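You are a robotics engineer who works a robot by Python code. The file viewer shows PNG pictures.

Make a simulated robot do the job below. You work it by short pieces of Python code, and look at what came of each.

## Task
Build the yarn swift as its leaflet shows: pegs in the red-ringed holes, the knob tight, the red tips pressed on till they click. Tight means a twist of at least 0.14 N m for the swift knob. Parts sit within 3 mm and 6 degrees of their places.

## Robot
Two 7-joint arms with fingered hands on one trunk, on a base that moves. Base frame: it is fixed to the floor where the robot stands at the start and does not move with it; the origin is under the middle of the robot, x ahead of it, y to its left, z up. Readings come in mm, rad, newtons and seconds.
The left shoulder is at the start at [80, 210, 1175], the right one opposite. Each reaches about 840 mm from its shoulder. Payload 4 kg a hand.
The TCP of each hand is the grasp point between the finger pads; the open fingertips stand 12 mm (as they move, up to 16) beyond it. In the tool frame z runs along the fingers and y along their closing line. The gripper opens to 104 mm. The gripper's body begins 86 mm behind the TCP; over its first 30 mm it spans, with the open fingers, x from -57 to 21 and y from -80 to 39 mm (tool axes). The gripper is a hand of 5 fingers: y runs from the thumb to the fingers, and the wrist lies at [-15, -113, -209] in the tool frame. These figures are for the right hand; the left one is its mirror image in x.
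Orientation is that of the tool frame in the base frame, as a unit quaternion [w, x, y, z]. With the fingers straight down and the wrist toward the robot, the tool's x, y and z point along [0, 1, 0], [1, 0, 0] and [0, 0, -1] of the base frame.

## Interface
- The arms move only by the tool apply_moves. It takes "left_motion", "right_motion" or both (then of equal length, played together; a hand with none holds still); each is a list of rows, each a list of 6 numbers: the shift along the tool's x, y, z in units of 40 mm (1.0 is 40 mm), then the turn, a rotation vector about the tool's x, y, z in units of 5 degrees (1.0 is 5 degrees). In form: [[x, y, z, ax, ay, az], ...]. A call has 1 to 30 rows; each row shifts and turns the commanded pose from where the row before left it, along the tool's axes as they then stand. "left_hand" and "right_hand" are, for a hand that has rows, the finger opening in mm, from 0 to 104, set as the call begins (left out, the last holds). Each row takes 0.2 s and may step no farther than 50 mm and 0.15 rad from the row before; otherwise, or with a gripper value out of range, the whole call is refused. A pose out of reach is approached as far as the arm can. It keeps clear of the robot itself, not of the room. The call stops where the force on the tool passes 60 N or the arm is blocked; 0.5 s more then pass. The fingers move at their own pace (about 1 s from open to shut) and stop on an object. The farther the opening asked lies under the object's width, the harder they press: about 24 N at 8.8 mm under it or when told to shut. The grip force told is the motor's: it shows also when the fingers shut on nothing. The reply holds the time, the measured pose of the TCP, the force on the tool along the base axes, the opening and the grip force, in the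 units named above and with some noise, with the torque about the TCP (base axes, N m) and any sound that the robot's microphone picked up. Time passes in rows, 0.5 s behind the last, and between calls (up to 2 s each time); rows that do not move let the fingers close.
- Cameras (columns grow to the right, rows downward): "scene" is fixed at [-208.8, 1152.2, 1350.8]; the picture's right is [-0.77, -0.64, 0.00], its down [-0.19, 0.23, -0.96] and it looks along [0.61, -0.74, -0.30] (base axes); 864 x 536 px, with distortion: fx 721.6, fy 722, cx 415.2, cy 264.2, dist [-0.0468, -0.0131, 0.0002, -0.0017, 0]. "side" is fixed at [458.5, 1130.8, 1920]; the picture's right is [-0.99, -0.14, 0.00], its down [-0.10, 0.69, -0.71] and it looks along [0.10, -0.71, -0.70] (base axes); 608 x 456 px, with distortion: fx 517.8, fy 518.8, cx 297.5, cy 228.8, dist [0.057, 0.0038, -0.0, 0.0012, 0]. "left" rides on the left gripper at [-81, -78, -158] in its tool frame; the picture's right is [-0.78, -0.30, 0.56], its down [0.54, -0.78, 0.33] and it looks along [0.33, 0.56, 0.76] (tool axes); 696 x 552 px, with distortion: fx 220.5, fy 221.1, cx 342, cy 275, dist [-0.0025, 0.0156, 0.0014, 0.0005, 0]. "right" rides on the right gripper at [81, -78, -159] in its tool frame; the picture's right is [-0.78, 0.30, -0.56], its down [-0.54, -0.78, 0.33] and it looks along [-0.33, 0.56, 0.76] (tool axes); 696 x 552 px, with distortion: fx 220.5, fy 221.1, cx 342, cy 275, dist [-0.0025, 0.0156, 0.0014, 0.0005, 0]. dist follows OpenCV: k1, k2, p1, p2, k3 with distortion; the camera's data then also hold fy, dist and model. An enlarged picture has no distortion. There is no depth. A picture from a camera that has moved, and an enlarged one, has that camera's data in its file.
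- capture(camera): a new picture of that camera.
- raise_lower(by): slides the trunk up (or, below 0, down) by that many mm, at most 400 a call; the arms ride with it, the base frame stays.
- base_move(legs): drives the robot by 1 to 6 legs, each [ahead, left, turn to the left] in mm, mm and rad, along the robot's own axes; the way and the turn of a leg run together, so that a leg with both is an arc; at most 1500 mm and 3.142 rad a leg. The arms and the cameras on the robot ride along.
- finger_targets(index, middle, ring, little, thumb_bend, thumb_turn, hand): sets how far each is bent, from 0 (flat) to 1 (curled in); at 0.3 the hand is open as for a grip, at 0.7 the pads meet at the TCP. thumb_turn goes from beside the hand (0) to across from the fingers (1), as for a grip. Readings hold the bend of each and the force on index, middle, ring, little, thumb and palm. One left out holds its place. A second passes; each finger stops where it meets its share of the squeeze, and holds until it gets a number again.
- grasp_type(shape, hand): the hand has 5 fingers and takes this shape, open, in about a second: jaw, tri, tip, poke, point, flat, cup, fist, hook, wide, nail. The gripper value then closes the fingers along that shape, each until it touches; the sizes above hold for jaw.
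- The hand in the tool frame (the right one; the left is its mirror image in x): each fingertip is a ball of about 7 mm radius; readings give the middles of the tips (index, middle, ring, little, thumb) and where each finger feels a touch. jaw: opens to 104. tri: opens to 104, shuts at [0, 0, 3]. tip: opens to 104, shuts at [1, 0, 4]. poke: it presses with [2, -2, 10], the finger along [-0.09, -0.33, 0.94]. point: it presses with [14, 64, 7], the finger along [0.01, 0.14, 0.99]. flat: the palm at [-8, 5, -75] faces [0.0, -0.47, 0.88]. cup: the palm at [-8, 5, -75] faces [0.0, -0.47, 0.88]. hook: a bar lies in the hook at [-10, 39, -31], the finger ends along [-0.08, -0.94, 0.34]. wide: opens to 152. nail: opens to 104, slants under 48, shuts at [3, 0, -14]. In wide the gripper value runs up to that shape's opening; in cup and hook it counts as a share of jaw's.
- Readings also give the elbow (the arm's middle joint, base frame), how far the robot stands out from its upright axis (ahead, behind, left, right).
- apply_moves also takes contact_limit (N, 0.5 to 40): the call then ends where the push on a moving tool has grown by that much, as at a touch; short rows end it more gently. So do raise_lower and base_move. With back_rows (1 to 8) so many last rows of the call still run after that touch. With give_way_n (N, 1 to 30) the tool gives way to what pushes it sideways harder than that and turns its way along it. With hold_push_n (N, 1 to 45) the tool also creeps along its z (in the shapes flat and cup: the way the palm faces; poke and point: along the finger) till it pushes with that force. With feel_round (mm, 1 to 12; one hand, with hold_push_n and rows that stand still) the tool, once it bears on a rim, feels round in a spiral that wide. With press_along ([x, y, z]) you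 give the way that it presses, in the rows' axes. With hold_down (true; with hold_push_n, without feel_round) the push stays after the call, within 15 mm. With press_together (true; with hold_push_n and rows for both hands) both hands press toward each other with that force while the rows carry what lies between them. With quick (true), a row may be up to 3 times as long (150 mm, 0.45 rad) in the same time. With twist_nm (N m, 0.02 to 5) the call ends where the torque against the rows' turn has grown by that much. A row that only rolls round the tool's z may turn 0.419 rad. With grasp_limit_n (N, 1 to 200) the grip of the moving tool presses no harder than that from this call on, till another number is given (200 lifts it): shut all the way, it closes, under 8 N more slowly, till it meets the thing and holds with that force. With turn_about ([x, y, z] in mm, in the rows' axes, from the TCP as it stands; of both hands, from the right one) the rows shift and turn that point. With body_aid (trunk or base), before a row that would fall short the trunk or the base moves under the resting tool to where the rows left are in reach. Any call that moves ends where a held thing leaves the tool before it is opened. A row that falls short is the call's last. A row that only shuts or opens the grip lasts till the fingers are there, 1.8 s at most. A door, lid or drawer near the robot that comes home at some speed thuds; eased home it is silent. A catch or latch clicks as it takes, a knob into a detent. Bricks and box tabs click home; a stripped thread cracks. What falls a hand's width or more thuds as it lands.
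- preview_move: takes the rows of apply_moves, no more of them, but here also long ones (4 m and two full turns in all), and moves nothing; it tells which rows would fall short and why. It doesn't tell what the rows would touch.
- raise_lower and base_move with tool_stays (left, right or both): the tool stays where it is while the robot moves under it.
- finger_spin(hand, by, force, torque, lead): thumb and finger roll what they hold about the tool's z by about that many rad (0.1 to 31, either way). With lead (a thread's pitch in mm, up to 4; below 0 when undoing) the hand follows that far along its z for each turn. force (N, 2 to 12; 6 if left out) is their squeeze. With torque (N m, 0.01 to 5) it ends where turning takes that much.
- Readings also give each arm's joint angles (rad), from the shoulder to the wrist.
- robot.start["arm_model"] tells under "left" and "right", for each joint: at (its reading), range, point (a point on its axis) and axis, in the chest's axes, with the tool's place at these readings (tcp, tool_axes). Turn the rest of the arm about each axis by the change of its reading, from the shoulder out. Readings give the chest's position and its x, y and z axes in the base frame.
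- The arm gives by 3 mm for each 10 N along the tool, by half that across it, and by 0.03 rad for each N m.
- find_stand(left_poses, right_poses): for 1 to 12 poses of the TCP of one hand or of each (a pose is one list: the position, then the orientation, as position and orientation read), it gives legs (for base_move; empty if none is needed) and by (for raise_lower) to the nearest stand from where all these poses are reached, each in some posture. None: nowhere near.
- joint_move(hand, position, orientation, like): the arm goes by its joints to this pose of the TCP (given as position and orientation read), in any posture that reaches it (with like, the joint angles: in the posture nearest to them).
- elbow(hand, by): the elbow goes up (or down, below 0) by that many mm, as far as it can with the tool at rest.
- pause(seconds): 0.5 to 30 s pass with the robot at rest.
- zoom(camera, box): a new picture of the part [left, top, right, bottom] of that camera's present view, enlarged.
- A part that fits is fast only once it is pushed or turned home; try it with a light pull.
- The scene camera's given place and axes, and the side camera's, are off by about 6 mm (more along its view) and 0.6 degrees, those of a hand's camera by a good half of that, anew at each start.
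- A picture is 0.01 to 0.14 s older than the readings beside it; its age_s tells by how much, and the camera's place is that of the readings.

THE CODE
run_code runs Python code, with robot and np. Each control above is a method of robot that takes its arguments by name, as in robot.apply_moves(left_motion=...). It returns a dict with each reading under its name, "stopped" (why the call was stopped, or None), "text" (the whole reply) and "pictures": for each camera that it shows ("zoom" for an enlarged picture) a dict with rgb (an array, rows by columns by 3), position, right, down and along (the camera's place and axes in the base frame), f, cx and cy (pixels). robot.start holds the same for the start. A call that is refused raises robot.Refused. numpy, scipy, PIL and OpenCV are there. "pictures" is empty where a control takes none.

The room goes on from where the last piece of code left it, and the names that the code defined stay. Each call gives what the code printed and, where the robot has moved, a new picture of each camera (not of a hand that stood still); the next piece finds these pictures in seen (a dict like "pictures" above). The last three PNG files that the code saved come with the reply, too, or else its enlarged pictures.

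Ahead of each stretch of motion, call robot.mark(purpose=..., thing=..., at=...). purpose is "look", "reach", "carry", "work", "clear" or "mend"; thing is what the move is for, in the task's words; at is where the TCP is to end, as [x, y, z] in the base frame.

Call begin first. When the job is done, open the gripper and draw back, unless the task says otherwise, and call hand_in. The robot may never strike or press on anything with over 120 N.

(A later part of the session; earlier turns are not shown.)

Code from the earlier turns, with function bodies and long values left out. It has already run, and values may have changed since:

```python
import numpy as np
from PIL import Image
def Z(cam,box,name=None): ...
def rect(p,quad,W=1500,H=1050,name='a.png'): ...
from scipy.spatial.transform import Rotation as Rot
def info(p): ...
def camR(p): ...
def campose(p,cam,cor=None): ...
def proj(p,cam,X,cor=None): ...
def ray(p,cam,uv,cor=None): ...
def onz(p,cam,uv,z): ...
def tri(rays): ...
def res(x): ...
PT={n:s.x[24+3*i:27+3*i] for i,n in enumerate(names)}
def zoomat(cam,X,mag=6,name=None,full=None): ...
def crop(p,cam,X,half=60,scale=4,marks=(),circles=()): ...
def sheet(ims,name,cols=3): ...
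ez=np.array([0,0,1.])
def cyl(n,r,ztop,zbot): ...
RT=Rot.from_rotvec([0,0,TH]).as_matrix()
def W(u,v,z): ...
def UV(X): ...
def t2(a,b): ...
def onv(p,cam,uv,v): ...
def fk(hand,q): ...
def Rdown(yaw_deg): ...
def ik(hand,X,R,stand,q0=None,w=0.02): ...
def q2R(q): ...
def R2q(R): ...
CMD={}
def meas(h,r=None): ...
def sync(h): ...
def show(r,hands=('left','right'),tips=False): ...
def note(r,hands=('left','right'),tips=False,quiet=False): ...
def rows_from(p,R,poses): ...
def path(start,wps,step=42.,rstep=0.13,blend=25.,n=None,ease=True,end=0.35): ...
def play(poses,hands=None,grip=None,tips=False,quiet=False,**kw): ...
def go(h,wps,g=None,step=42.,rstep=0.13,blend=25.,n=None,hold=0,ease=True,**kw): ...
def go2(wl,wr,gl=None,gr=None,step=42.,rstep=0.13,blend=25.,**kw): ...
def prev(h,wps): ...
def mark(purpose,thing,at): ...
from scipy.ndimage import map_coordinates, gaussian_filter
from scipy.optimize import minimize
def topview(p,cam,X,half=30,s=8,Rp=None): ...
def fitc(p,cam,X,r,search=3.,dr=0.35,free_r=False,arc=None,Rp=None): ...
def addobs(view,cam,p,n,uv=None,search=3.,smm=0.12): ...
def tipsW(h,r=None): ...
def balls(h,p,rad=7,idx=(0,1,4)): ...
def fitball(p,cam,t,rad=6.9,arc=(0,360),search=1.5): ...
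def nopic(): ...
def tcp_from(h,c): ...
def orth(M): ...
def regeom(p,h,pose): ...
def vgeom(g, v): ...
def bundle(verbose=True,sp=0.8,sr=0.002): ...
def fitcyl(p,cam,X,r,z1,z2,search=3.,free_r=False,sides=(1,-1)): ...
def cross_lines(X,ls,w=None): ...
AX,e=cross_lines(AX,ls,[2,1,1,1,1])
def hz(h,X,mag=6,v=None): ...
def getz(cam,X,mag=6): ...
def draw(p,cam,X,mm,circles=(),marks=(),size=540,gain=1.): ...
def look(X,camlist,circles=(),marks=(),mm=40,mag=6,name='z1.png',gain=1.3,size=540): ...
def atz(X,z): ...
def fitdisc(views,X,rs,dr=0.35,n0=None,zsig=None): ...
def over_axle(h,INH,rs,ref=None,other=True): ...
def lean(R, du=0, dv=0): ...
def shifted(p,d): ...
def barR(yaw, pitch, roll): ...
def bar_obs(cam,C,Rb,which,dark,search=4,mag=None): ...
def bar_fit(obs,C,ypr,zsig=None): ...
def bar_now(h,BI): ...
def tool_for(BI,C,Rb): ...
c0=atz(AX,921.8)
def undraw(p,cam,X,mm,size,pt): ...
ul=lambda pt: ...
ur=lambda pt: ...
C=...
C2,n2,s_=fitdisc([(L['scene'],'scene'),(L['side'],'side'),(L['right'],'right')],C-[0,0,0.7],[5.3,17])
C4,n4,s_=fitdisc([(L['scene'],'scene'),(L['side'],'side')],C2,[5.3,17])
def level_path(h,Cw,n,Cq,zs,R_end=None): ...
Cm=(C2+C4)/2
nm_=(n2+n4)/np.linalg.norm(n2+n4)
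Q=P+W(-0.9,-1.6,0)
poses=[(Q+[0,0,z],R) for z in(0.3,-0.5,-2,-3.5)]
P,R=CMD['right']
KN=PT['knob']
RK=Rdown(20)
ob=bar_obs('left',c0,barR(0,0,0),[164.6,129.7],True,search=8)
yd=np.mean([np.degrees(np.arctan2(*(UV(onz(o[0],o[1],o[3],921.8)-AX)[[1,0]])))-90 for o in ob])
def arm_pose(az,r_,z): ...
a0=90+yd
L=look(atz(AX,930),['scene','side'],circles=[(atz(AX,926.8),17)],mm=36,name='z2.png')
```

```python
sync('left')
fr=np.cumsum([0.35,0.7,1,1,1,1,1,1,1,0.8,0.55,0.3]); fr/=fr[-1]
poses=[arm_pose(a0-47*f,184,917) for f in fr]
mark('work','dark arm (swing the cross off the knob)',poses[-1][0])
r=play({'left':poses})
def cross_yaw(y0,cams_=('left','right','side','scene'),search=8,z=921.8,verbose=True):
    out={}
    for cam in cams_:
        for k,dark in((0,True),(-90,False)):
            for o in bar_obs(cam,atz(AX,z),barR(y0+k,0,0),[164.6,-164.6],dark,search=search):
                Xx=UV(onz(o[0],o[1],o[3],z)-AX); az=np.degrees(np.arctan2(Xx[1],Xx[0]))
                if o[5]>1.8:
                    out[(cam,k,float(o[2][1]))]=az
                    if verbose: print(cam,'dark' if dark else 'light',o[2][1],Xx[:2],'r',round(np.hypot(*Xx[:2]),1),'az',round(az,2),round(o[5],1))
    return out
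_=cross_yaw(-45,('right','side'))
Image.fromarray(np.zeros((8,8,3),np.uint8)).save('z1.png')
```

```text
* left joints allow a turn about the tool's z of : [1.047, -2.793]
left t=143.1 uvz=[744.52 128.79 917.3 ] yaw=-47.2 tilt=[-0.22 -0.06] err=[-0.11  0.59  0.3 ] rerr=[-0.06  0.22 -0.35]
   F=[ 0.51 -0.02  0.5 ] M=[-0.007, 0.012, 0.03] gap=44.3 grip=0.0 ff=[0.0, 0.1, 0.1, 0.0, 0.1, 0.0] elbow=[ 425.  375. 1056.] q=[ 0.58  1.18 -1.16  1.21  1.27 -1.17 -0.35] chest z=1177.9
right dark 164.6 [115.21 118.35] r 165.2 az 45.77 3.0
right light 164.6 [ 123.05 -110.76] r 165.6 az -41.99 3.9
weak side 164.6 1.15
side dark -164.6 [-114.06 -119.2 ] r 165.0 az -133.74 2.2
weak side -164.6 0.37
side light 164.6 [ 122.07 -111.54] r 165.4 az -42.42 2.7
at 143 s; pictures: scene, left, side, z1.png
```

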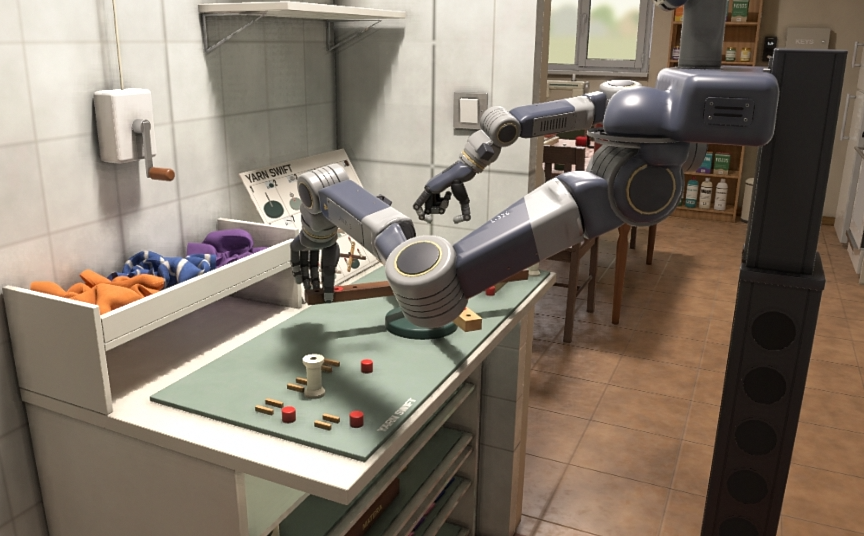

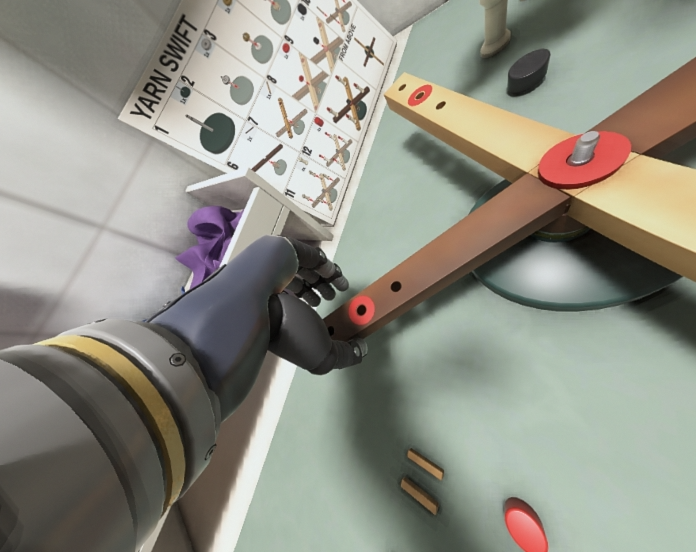

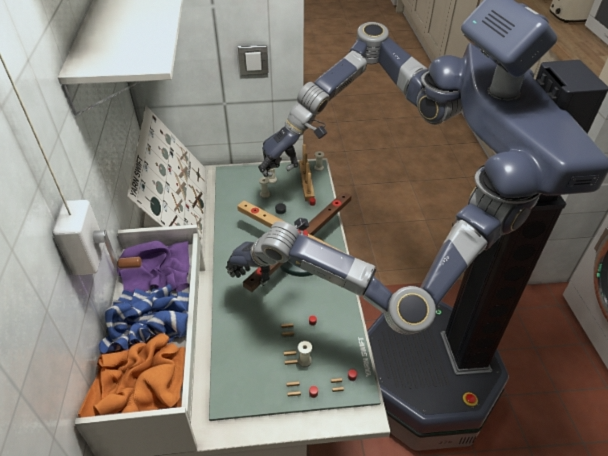

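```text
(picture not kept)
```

```python
mark('reach','swift knob',atz(KN,847))
note(robot.grasp_type(shape='tip',hand='right'),('right',),quiet=True)
sync('right')
r=go('right',[(atz(KN,874),RK)],g=50,step=22,hold=1,tips=True)
p=getz('right',KN,5); C,s_,rr=fitc(p,'right',atz(KN,849.6),[17],search=4,arc=(-110,110)); print('knob',UV(C-KN),s_); KNv=C
sheet([draw(p,'right',atz(KN,855),45,balls('right',p,idx=(0,4))+[(C,17),(atz(C,835.5),17)],gain=1.6,size=700)],'z1.png')
```

```text
* right joints allow a turn about the tool's z of : [2.618, -0.175]
right t=145.8 uvz=[ 653.61 -194.88  872.6 ] yaw=20.0 tilt=[-0.08 -0.09] err=[-1.01  0.63 -1.4 ] rerr=[-0.09  0.08  0.05]
   F=[-0.    0.41  0.2 ] M=[0.0, 0.0, 0.03] gap=50.1 grip=0.1 ff=[0.0, 0.0, 0.0, 0.1, 0.0, 0.1] elbow=[ 361. -468. 1170.] q=[ 0.96  1.54 -1.88  1.75  1.07 -0.72  0.69] chest z=1173.4
   tips [[0.6, 32.3, 3.6], [-9.2, -4.2, -46.0], [-25.3, -7.0, -56.1], [-36.0, -7.6, -61.9], [0.7, -33.2, 2.4]] bend [0.5, 0.93, 0.95, 0.96, 0.5, 1.0]
knob [ 1.21  0.08 -1.07] 1.9698728486841937
at 146 s; pictures: scene, right, side, z1.png
```

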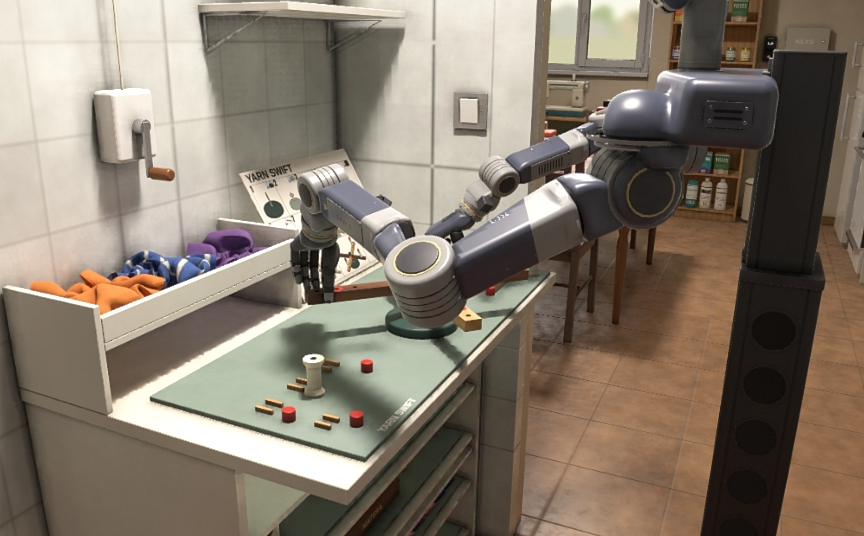

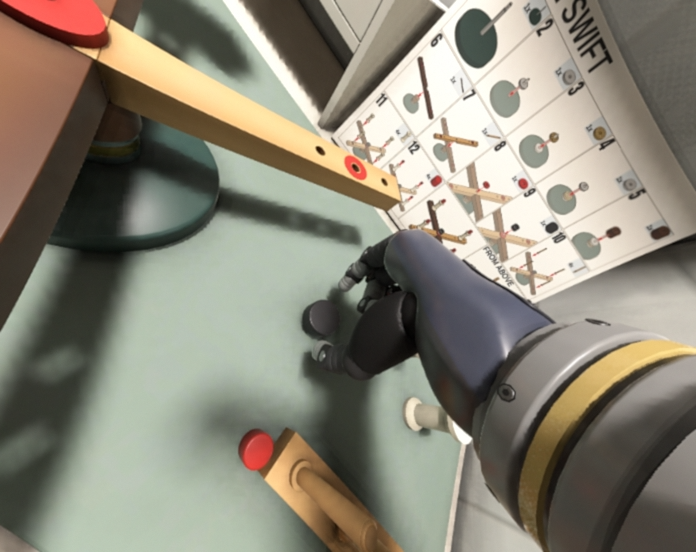

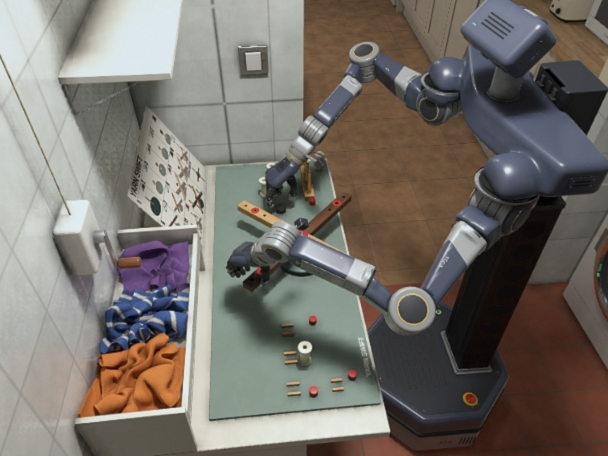

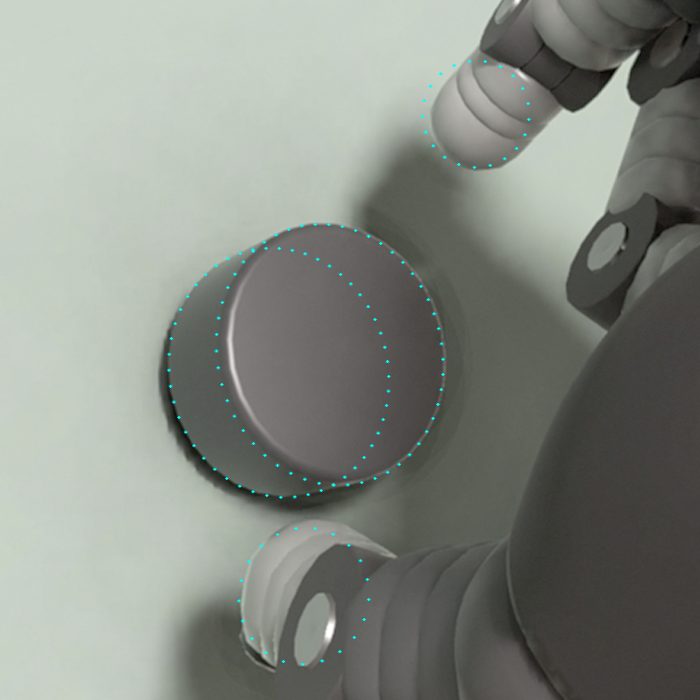

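```python
def fitcan(p,cam,C,r,h,search=2.5,Rp=None,tilt=False):
    """outline fit of a short upright cylinder: C = centre of the upper rim, h = height down to the lower rim"""
    img=gaussian_filter(np.sqrt(p['rgb'].astype(float)),(0.7,0.7,0)); o,_=campose(p,cam)
    d=np.array([C[0]-o[0],C[1]-o[1],0.]); d/=np.linalg.norm(d); n=np.array([-d[1],d[0],0])
    th=np.radians(np.linspace(-88,88,36)); Df=np.outer(np.cos(th),d)+np.outer(np.sin(th),n)
    D=np.r_[Df,-Df,np.tile(n,(8,1)),np.tile(-n,(8,1))]; zz=np.r_[np.zeros(36),np.full(36,-h),np.tile(np.linspace(0,-h,8),2)]
    def sc(x,dr=0.35):
        Rt=Rot.from_rotvec(RT@np.radians([x[2]*3,x[3]*3,0])).as_matrix() if len(x)>2 else np.eye(3)
        c=C+RT@[x[0],x[1],0]; e=[]
        for q in(r-dr,r+dr):
            uv=proj(p,cam,c+(D*q+np.outer(zz,ez))@Rt.T)
            e.append(np.stack([map_coordinates(img[...,k],[uv[:,1],uv[:,0]],order=1,mode='nearest') for k in range(3)],1))
        return -np.mean(np.minimum(np.linalg.norm(e[0]-e[1],axis=1),5)**0.7)
    g=np.arange(-search,search+.01,0.5); b=min((sc([a,b_],0.5),a,b_) for a in g for b_ in g)
    x0=np.array(list(b[1:])+([0,0] if tilt else []),float)
    s=minimize(sc,x0,method='Nelder-Mead',options=dict(xatol=0.01,fatol=1e-4,initial_simplex=np.vstack([x0,x0+0.3*np.eye(len(x0))])))
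    nn=Rot.from_rotvec(RT@np.radians([s.x[2]*3,s.x[3]*3,0])).apply(ez) if tilt else ez
    return C+RT@[s.x[0],s.x[1],0],nn,-s.fun
sync('right')
G=atz(KNv,846.3)-RK@[0.7,0.2,0]
r=go('right',[(G+[0,0,11],RK),(G,RK)],step=11,hold=1)
p=getz('right',KN); C,_,s_=fitcan(p,'right',atz(KNv,849.6),17,14); P,R=meas('right'); t=R.T@(C-P); print('knob in tool',t,s_)
sync('right'); d=np.array([t[0]-0.7,t[1]-0.2,0]); d[2]=P[2]-846.3
Q=P+R@d if np.abs(d).max()>0.8 else P
r=play({'right':[(Q,R)]*2},grip={'right':20},grasp_limit_n=10,tips=True)
p=getz('right',KN); C,_,s_=fitcan(p,'right',atz(KNv,849.6),17,14); P,R=meas('right'); INH=R.T@(C-P); print('knob in tool',INH,s_)
sheet([draw(p,'right',atz(KN,845),36,[(C,17),(atz(C,835.6),17)],gain=1.6,size=600)],'z1.png')
```

```text
* right joints allow a turn about the tool's z of : [2.793, -0.175]
right t=147.0 uvz=[ 655.35 -197.06  845.9 ] yaw=19.9 tilt=[-0.08 -0.09] err=[-0.54 -0.9  -0.4 ] rerr=[-0.09  0.08 -0.11]
   F=[-0.32  0.39 -0.5 ] M=[-0.019, 0.005, 0.0] gap=50.1 grip=0.0 ff=[0.0, 0.0, 0.1, 0.1, 0.0, 0.0] elbow=[ 362. -468. 1151.] q=[ 0.95  1.47 -1.91  1.7   1.   -0.69  0.69] chest z=1173.4
knob in tool [ 1.59 -0.07 -3.7 ] 2.2619504077344157
  * right_touch : [[1.8, 16.1, 2.1], None, None, None, [1.3, -18.6, 2.5]]
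  * right joints allow a turn about the tool's z of : [2.793, -0.175]
right t=147.9 uvz=[ 655.12 -195.04  846.5 ] yaw=19.9 tilt=[-0.08 -0.09] err=[0.33 1.27 0.2 ] rerr=[0. 0. 0.]
   F=[-0.2   0.46  0.5 ] M=[0.005, 0.019, 0.0] gap=31.1 grip=10.0 ff=[5.2, 0.0, 0.1, 0.1, 5.2, 0.1] elbow=[ 366. -466. 1149.] q=[ 0.95  1.47 -1.91  1.71  1.   -0.7   0.69] chest z=1173.4
   tips [[0.6, 20.3, 4.8], [-9.7, -4.3, -49.0], [-24.5, -7.6, -58.3], [-36.3, -8.0, -63.9], [0.1, -23.7, 3.6]] bend [0.59, 0.94, 0.96, 0.98, 0.57, 1.0]
knob in tool [ 0.75 -0.26 -3.1 ] 2.047319199794242
at 148 s; pictures: scene, right, side, z1.png
```

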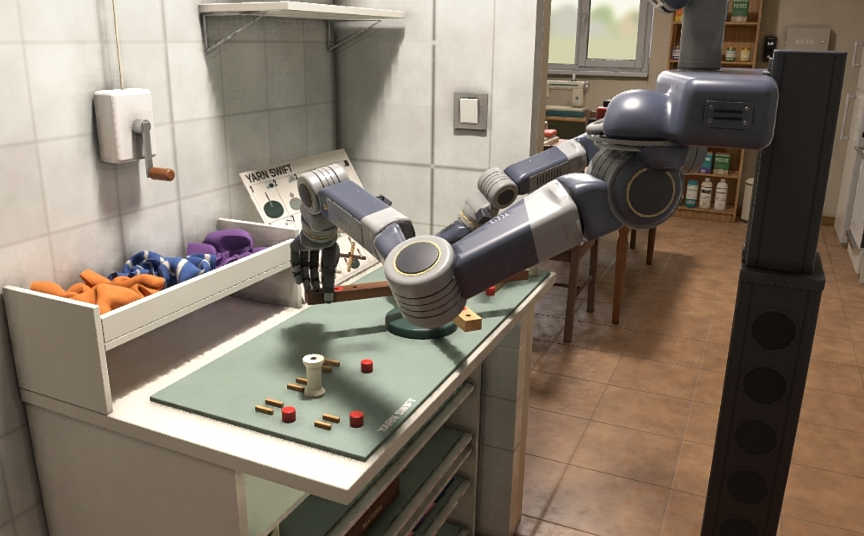

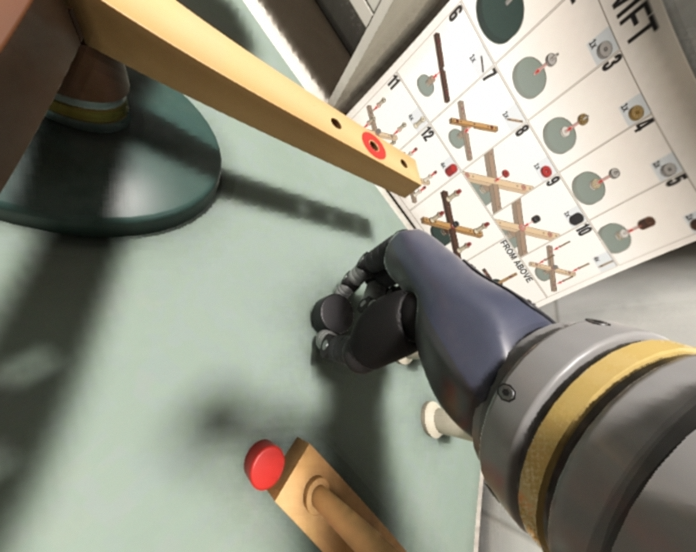

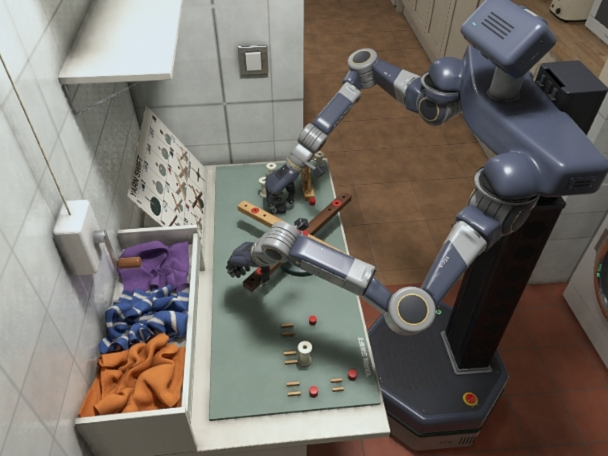

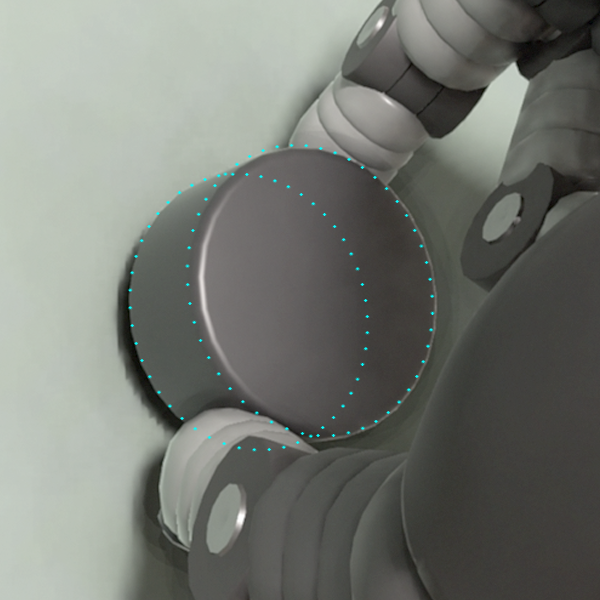

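```python
RX=Rdown(30); P=CMD['right'][0]
tgt=AX-RX@[INH[0],INH[1],0]; tgt[2]=AX[2]+16.5+8
mark('carry','swift knob',tgt)
r=go('right',[(atz(P,975),RK),(tgt+W(10,-45,14),Rdown(28)),(tgt,RX)],step=32,blend=30,hold=1,tips=True)
P,R=meas('right'); Cw=P+R@INH
L={c:getz(c,Cw-[0,0,18],6) for c in('right','left','side')}
C,n,s_=fitcan(L['right'],'right',Cw,17,14,tilt=True); print('right',UV(C-AX),np.degrees(UV(n)[:2]),s_,R.T@(C-P))
Cl,nl,s_=fitcan(L['left'],'left',Cw,17,14,tilt=False); print('left',UV(Cl-AX),s_)
ll=fitcyl(L['left'],'left',AX,4,930,940,search=2.5); print('axle in left',UV(ll[0]),ll[1:], 'knob-axle',ll[0]@(Cl-AX)-ll[1])
for cam in('right','left'):
    Cr,s2,_=fitc(L[cam],cam,atz(AX,927.2),[17],search=2.5); print('red washer in',cam,UV(Cr-AX),s2)
sheet([draw(L[c],c,Cw-[0,0,18],36,[(C,17,n),(C-14*n,17,n),(AX,3.2),(atz(AX,927.2),17)],gain=1.5) for c in L],'z1.png')
```

```text
* right_touch : [[0.6, 16.1, 2.8], None, None, None, [0.7, -17.2, 2.8]]
  * right joints allow a turn about the tool's z of : [2.618, -3.142]
right t=150.9 uvz=[613.48   3.43 968.2 ] yaw=30.0 tilt=[0.55 0.16] err=[2.45 1.63 1.2 ] rerr=[ 0.16 -0.55 -0.01]
   F=[0.12 0.49 0.2 ] M=[0.022, 0.005, 0.03] gap=28.2 grip=10.2 ff=[8.7, 0.0, 0.0, 0.0, 8.5, 0.1] elbow=[ 467. -363. 1215.] q=[ 0.46  1.69 -1.67  1.8   1.12 -1.03  0.99] chest z=1175.6
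   tips [[0.6, 19.7, 3.9], [-10.2, -2.7, -59.6], [-25.1, -5.5, -65.4], [-35.3, -6.0, -70.1], [-0.1, -22.3, 3.2]] bend [0.59, 1.0, 1.0, 1.0, 0.59, 1.0]
right [ 2.44  1.75 28.8 ] [-5.12 -0.4 ] 2.1618539965248904 [ 0.85 -0.19 -3.1 ]
left [ 0.4  -0.27 28.8 ] 1.2640588485928712
axle in left [ 0.99 -0.12  0.  ] (np.float64(-0.8500000000000059), np.float64(5.111331288725988), 4) knob-axle 1.2817692860339998
red washer in right [ -0.14   1.89 -15.3 ] 2.258874097538031
red washer in left [ -0.77  -0.58 -15.3 ] 1.3515750707038945
at 151 s; pictures: scene, right, side, z1.png
```

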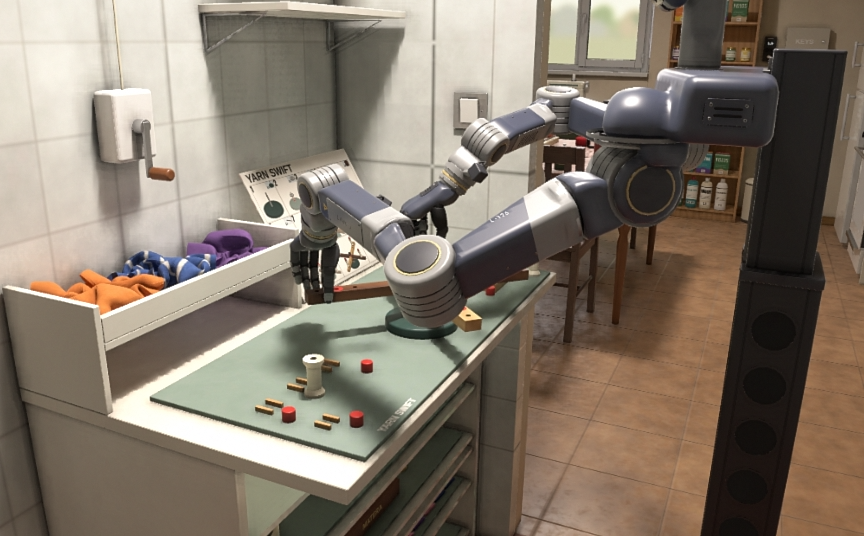

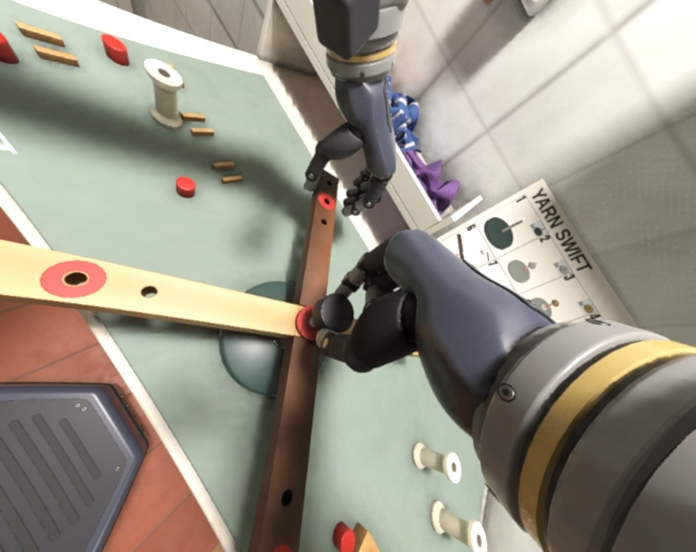

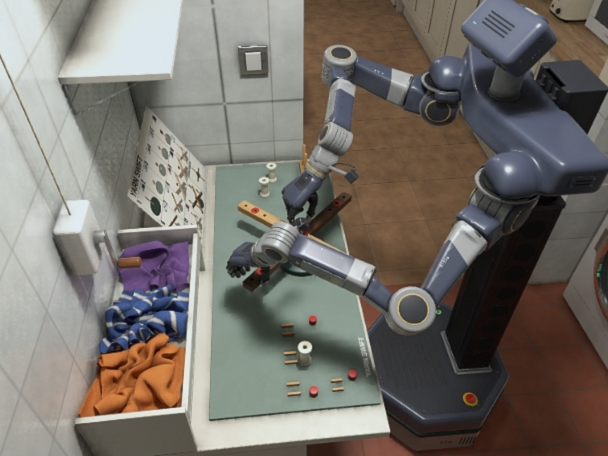

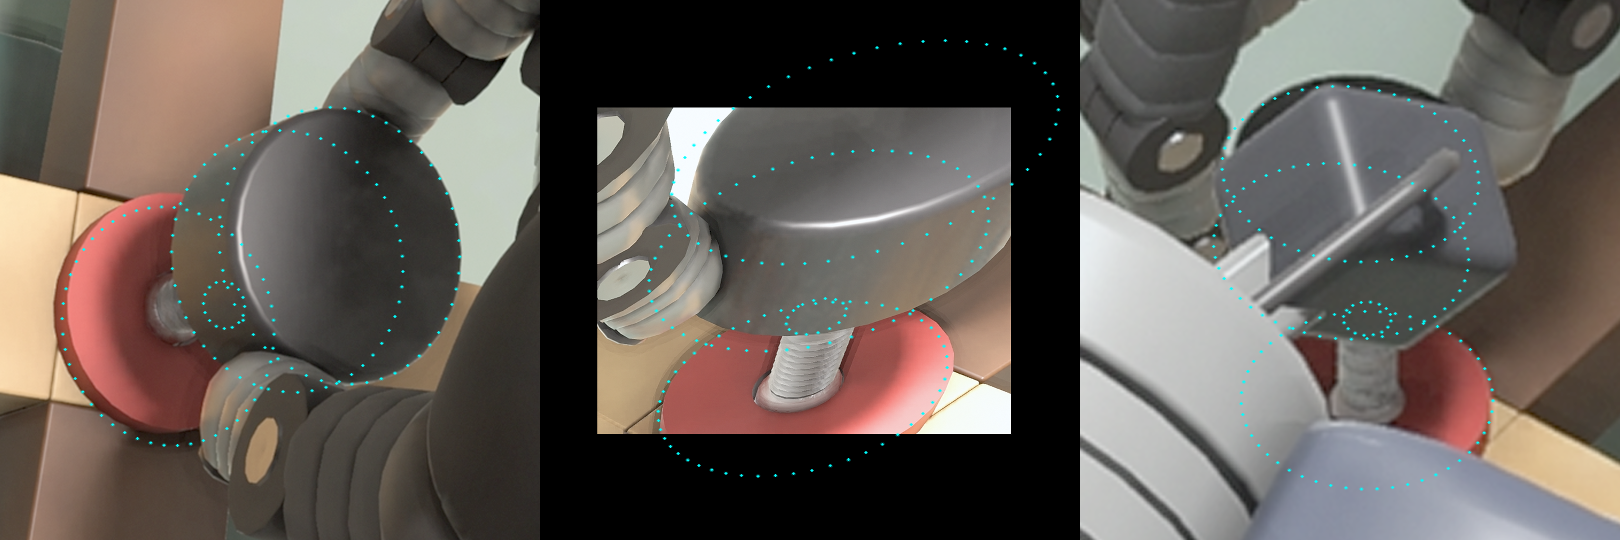

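```python
def can_pts(p,cam,C,r,h,Rt):
    o,_=campose(p,cam); d=Rt.T@(C-o); d[2]=0; d/=np.linalg.norm(d); n=np.array([-d[1],d[0],0])
    th=np.radians(np.linspace(-85,85,36)); Df=np.outer(np.cos(th),d)+np.outer(np.sin(th),n)
    D=np.r_[Df,-Df,np.tile(n,(10,1)),np.tile(-n,(10,1))]; zz=np.r_[np.zeros(36),np.full(36,-h),np.tile(np.linspace(0,-h,10),2)]
    return D,zz
def fitcan2(views,C,r,h,zsig=1.0,tsig=3.):
    imgs=[gaussian_filter(np.sqrt(p['rgb'].astype(float)),(0.8,0.8,0)) for p,_ in views]
    def pose(x): return C+RT@x[:3],Rot.from_rotvec(RT@np.radians([x[3]*3,x[4]*3,0])).as_matrix()
    def sc(x,dr):
        c,Rt=pose(x); tot=0
        for (p,cam),img in zip(views,imgs):
            D,zz=can_pts(p,cam,c,r,h,Rt); e=[]
            for q in(r-dr,r+dr):
                uv=proj(p,cam,c+(D*q+np.outer(zz,ez))@Rt.T)
                e.append(np.stack([map_coordinates(img[...,k],[uv[:,1],uv[:,0]],order=1,mode='nearest') for k in range(3)],1))
            tot+=np.mean(np.minimum(np.linalg.norm(e[0]-e[1],axis=1),4)**0.7)
        return -tot/len(views)+0.02*(x[2]/zsig)**2+0.02*((x[3]*3)**2+(x[4]*3)**2)/tsig**2
    x=np.zeros(5)
    for d_ in(1.2,0.7,0.35):
        s=minimize(sc,x,args=(d_,),method='Nelder-Mead',options=dict(xatol=0.02,fatol=1e-4,initial_simplex=np.vstack([x,x+d_*np.eye(5)]))); x=s.x
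    c,Rt=pose(x); return c,Rt[:,2],-s.fun
pl=getz('left',Cw-[0,0,22],3.2); pr=L['right']
Cr,s2,_=fitc(pl,'left',atz(AX,927.2),[17],search=2.5); dl=atz(Cr-AX,0); print(UV(dl),s2)
Cr,s2,_=fitc(pr,'right',atz(AX,927.2),[17],search=2.5); dr_=atz(Cr-AX,0); print(UV(dr_),s2)
pls,prs=shifted(pl,dl),shifted(pr,dr_)
print('axle vs washer in left',fitcyl(pls,'left',AX,4,930,940,search=2.5)[1])
C,n,s_=fitcan2([(pls,'left'),(prs,'right')],Cw-dr_,17,14); print('upper rim',UV(C-AX),'tilt',np.degrees(UV(n)[:2]),s_,'bottom',UV(C-19.6*n-AX))
sheet([draw(p,c,Cw-[0,0,18],36,[(C,17,n),(C-14*n,17,n),(atz(AX,927.2),17)],gain=1.5,size=700) for p,c in((pls,'left'),(prs,'right'))],'z1.png')
```

```text
[-0.65 -0.53  0.  ] 1.9721250532980252
[-0.14  1.89  0.  ] 2.258874097538031
axle vs washer in left -0.15000000000000835
upper rim [ 1.13  0.43 29.2 ] tilt [-0.64  1.05] 1.5063902554183273 bottom [1.35 0.07 9.6 ]
at 151 s; pictures: z1.png
```

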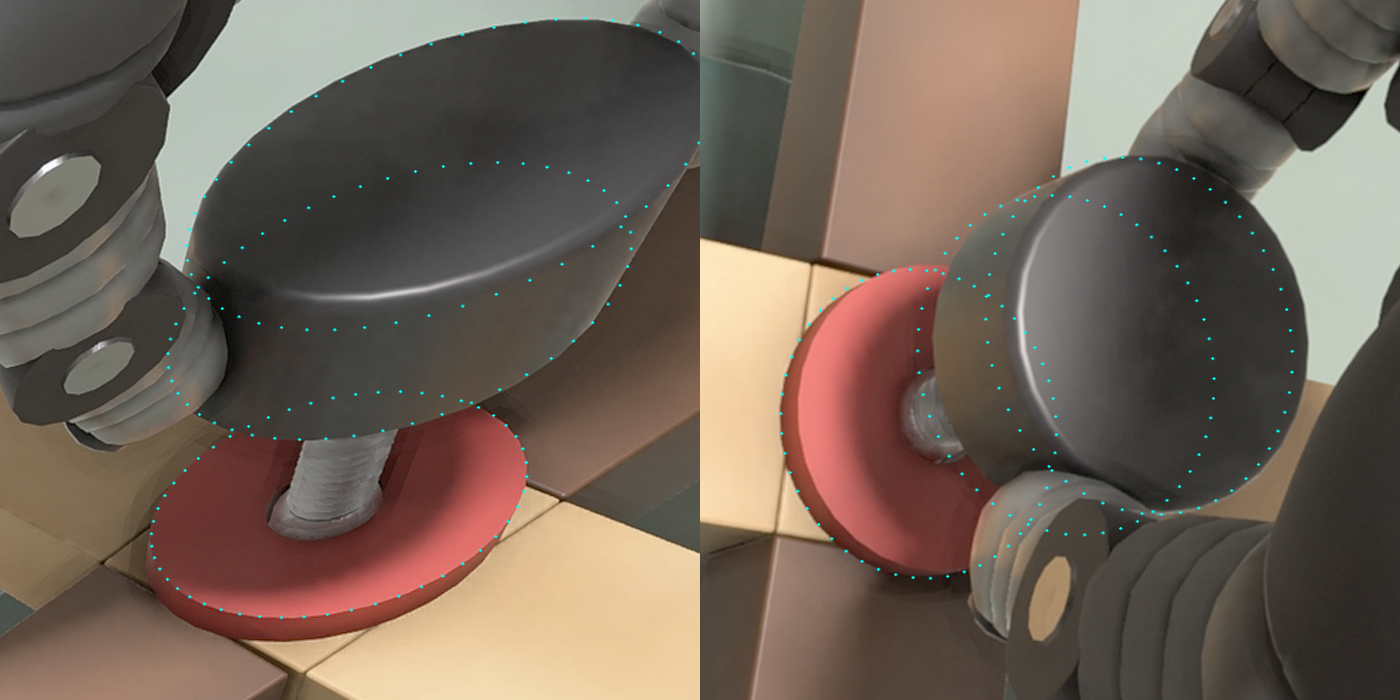

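```python
sync('right'); P,R=CMD['right']; Q=P+W(-1.4,-0.2,0)
mark('carry','swift knob',atz(Q,956))
poses=[(atz(Q,z),RX) for z in(965,962,959.5,957,954.5,952,949.5,947)]
r=play({'right':poses},contact_limit=3,tips=True)
def knob_state(z0=None):
    P,R=meas('right'); Cw=P+R@INH if z0 is None else atz(AX,z0)
    pl=getz('left',Cw-[0,0,14],3.2); pr=getz('right',Cw-[0,0,10],6)
    Cr,s2,_=fitc(pr,'right',atz(AX,927.2),[17],search=2.5,arc=(60,220)); dr_=atz(Cr-AX,0)
    pls,prs=shifted(pl,dl),shifted(pr,dr_)
    a,_,s1=fitcan(pls,'left',Cw-dr_,17,14,search=3.5); b,_,s3=fitcan(prs,'right',Cw-dr_,17,14,search=3.5)
    Xk=tri([(campose(pls,'left')[0],(a-campose(pls,'left')[0])/np.linalg.norm(a-campose(pls,'left')[0])),(campose(prs,'right')[0],(b-campose(prs,'right')[0])/np.linalg.norm(b-campose(prs,'right')[0]))])
    print('view off',UV(dr_),'left',UV(a-AX),round(s1,1),'right',UV(b-AX),round(s3,1),'rim',UV(Xk-AX),'z',round(Xk[2],1))
    sheet([draw(p,c,Cw-[0,0,12],36,[(k,17),(k-14*ez,17),(atz(AX,927.2),17)],gain=1.5,size=600) for p,c,k in((pls,'left',a),(prs,'right',b))],'z1.png'); return Xk
Xk=knob_state()
```

```text
STOPPED: stopped in row 8 (right hand): the force on the tool changed by as much as was asked; the commanded pose now lies on the row's line, as far along as the tool got
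  * right_touch : [[0.1, 16.6, 3.4], None, None, None, [1.4, -17.1, 2.5]]
  * right joints allow a turn about the tool's z of : [2.618, -3.142]
  * stopped in row 8 (right hand) : the force on the tool changed by as much as was asked; the commanded pose now lies on the row's line, as far along as the tool got
right t=153.2 uvz=[611.96   3.08 950.3 ] yaw=30.0 tilt=[-0.44  0.18] err=[-0.13 -0.15  3.3 ] rerr=[ 0.18  0.44 -0.01]
   F=[-0.68 -0.66 -0.9 ] M=[0.005, 0.061, 0.0] gap=27.9 grip=10.1 ff=[9.2, 0.0, 0.0, 0.0, 8.3, 0.1] elbow=[ 466. -363. 1202.] q=[ 0.46  1.65 -1.69  1.79  1.1  -1.02  0.99] chest z=1175.6
   tips [[-0.4, 21.2, 3.7], [-10.2, -2.7, -59.6], [-25.1, -5.5, -65.4], [-35.3, -6.0, -70.1], [-0.1, -22.3, 3.2]] bend [0.59, 1.0, 1.0, 1.0, 0.59, 1.0]
view off [-0.42  1.48  0.  ] left [-0.66 -1.26 10.91] 1.9 right [ 2.66 -0.26 10.91] 2.0 rim [ 0.1   0.72 13.65] z 956.1
at 153 s; pictures: scene, right, side, z1.png
```

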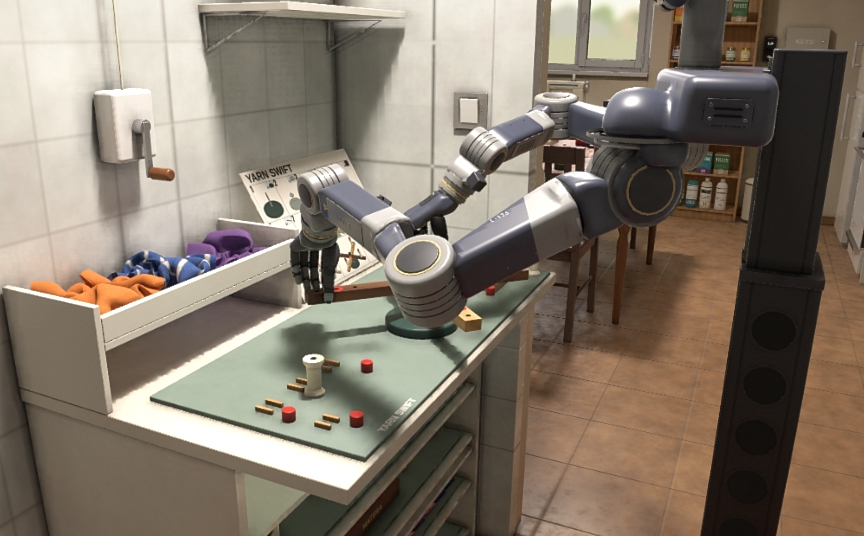

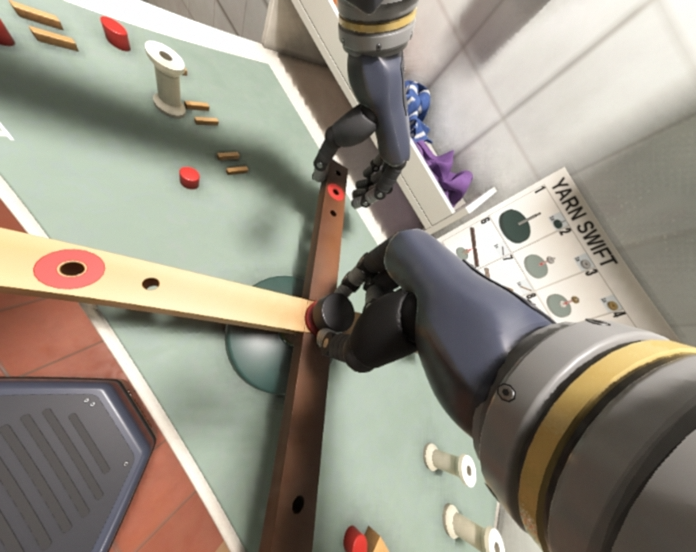

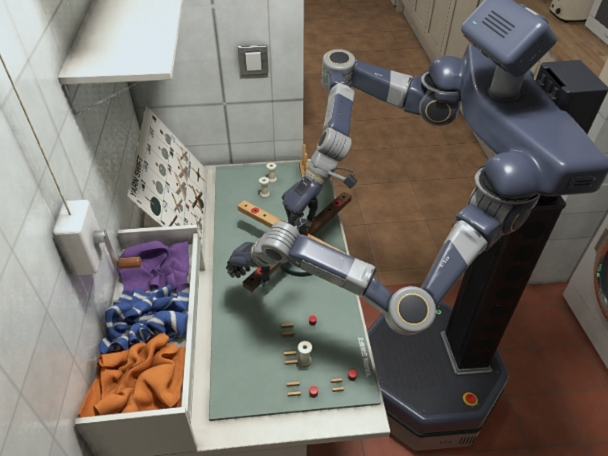

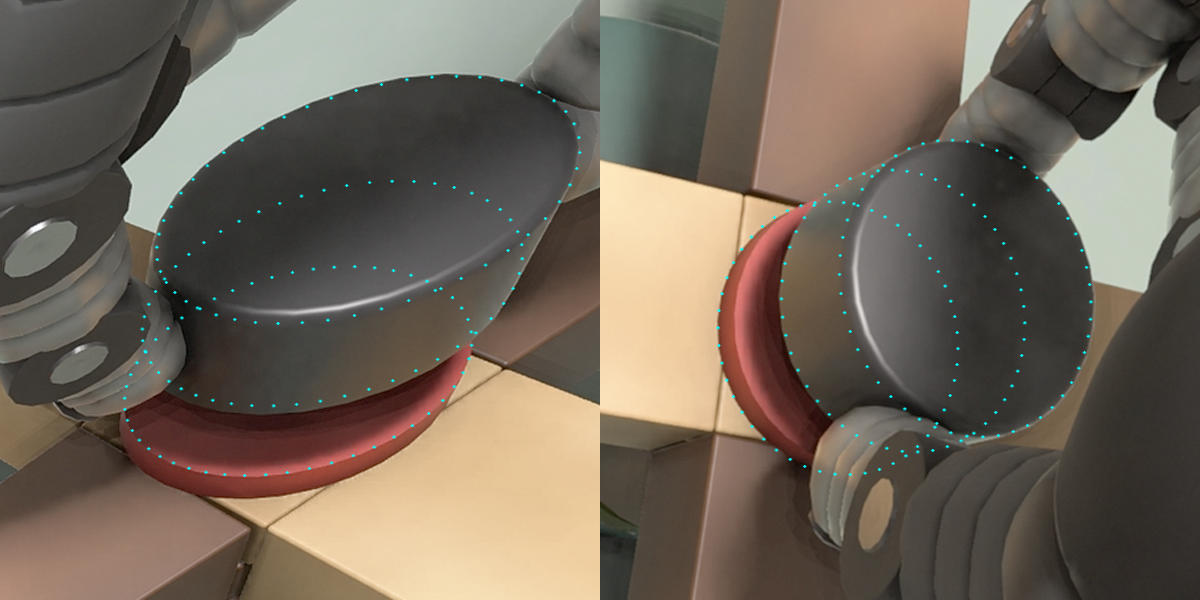

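```python
mark('work','swift knob',meas('right')[0]-[0,0,7])
r=note(robot.finger_spin(hand='right',by=12.5,force=7,torque=0.2,lead=1.25),('right',),tips=True); sync('right')
print(r['text'][-600:])
def knob_z(z0):
    pl=shifted(getz('left',atz(AX,940),3.2),dl); best=None
    img=gaussian_filter(np.sqrt(pl['rgb'].astype(float)),(0.8,0.8,0))
    for z in np.arange(z0-6,z0+4,0.1):
        for du in np.arange(-1,1.01,0.25):
            c=atz(AX,z)+W(du,0,0); D,zz=can_pts(pl,'left',c,17,14,np.eye(3)); e=[]
            for q in(16.65,17.35):
                uv=proj(pl,'left',c+D*q+np.outer(zz,ez)); e.append(np.stack([map_coordinates(img[...,k],[uv[:,1],uv[:,0]],order=1,mode='nearest') for k in range(3)],1))
            s=np.mean(np.minimum(np.linalg.norm(e[0]-e[1],axis=1),4)**0.7)
            if best is None or s>best[0]: best=(s,z,du)
    c=atz(AX,best[1])+W(best[2],0,0)
    sheet([draw(pl,'left',atz(AX,940),36,[(c,17),(c-14*ez,17),(atz(AX,927.2),17)],gain=1.5,size=600),draw(getz('side',atz(AX,940)),'side',atz(AX,940),36,[(c,17)],gain=1.5,size=600)],'z1.png')
    print('knob rim z',np.round(best,2)); return best[1]
kz=knob_z(953)
```

```text
* fingers rolled : 12.514
  * strokes : 18
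right t=189.2 uvz=[611.13   3.08 948.3 ] yaw=30.0 tilt=[-0.44  0.18] err=[-0.82 -0.   -2.  ] rerr=[0. 0. 0.]
   F=[-0.34 -0.54  0.1 ] M=[-0.015, 0.024, 0.0] gap=29.8 grip=0.0 ff=[0.0, 0.1, 0.0, 0.1, 0.0, 0.0] elbow=[ 466. -359. 1200.] q=[ 0.46  1.64 -1.7   1.8   1.09 -1.02  0.99] chest z=1175.6
   tips [[9.5, 22.7, 3.9], [-9.2, -2.9, -51.3], [-24.4, -5.4, -59.7], [-35.8, -7.6, -65.9], [-9.8, -24.5, 3.7]] bend [0.57, 0.95, 0.97, 0.99, 0.63, 1.0]
5, 0.97, 0.99, 0.63, 1.0]
right_finger forces: [0.0, 0.1, 0.0, 0.1, 0.0, 0.0]
right_fingertips: [[9.5, 22.7, 3.9], [-9.2, -2.9, -51.3], [-24.4, -5.4, -59.7], [-35.8, -7.6, -65.9], [-9.8, -24.5, 3.7]]
right_joint angles: [0.457, 1.644, -1.696, 1.796, 1.086, -1.018, 0.995]
right_elbow: [537.5, -237.9, 1199.5]
trunk travel left (down, up): [-551.0, 289.0]
robot x, y, heading: [126.3, 29.8, 0.241]
stands out: [687.0, 270.0, 455.0, 424.0]
chest position: [127.6, 29.7, 1175.6]
chest axes: [[0.9716, 0.2366, -0.0032], [-0.2366, 0.9716, -0.0003], [0.003, 0.0011, 1.0]]
fingers rolled: 12.514
strokes: 18
knob rim z [  1.69 951.    -0.75]
at 189 s; pictures: scene, right, side, z1.png
```

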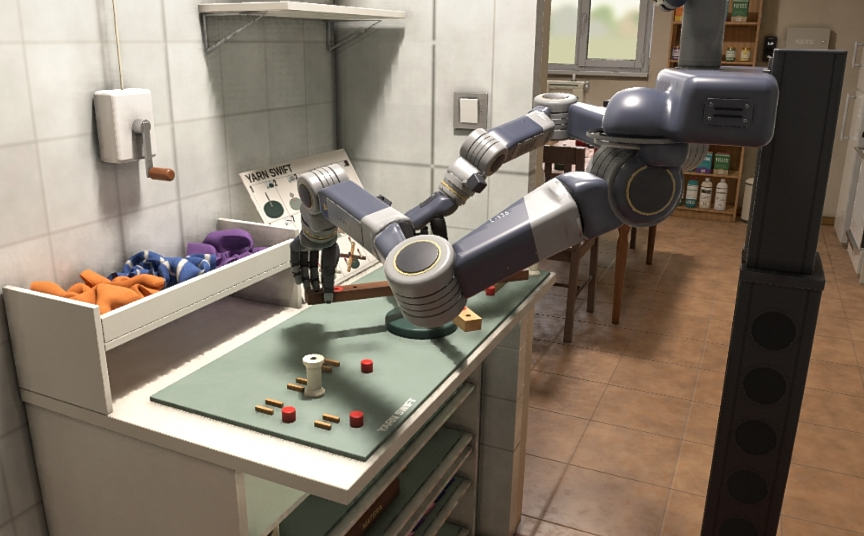

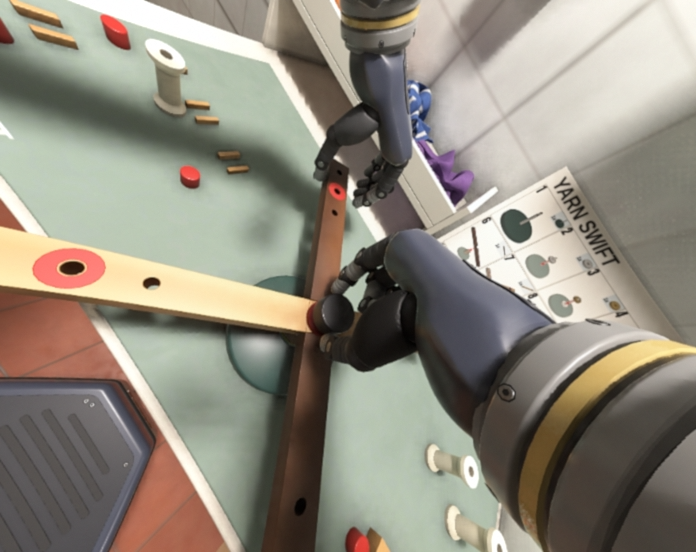

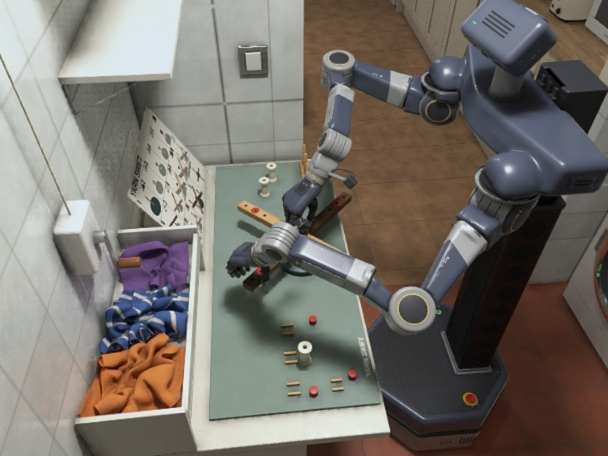

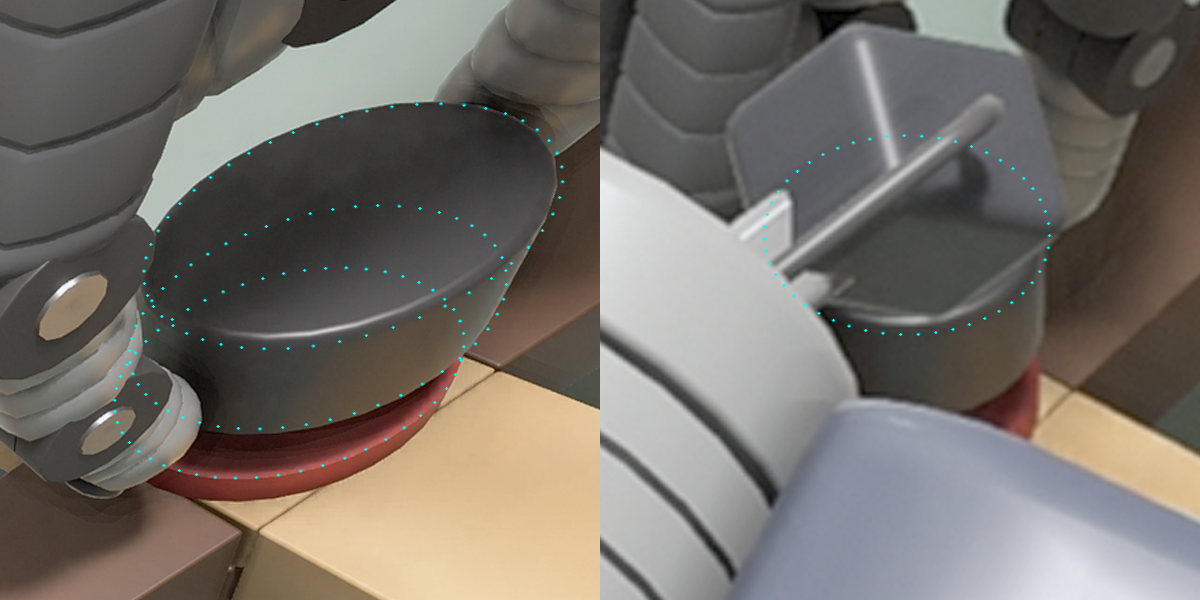

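```python
r=note(robot.finger_spin(hand='right',by=22,force=8,torque=0.2,lead=1.4),('right',),tips=True); sync('right')
print(r['text'][-300:])
kz=knob_z(949)
```

```text
STOPPED: the twist at the wrist rose to the torque asked for
  * left_mean force : [-0.15, 0.0, 0.04]
  * right_mean force : [-0.06, -0.15, -0.26]
  * fingers rolled : 7.557
  * strokes : 12
right t=228.7 uvz=[611.4    3.74 947.6 ] yaw=-14.2 tilt=[-0.53  0.22] err=[ 0.26  0.66 -0.7 ] rerr=[ -0.34   0.24 -44.22]
   F=[-0.32 -0.03  0.  ] M=[-0.007, 0.012, 0.01] gap=42.6 grip=0.1 ff=[0.0, 0.0, 0.0, 0.1, 0.1, 0.0] elbow=[ 499. -282. 1184.] q=[ 0.18  1.59 -1.65  1.69  0.96 -1.62  1.78] chest z=1175.6
   tips [[0.0, 27.3, 3.8], [-9.5, -4.1, -46.6], [-25.5, -6.6, -54.8], [-37.3, -8.1, -62.8], [0.8, -28.8, 3.4]] bend [0.54, 0.93, 0.95, 0.97, 0.54, 1.0]
 x, y, heading: [126.4, 29.8, 0.241]
stands out: [687.0, 270.0, 455.0, 338.0]
chest position: [127.6, 30.0, 1175.6]
chest axes: [[0.9716, 0.2366, -0.0032], [-0.2366, 0.9716, -0.0006], [0.003, 0.0013, 1.0]]
fingers rolled: 7.557
strokes: 12
stopped: the twist at the wrist rose to the torque asked for
knob rim z [  1.82 948.6   -0.25]
at 229 s; pictures: scene, right, side, z1.png
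```

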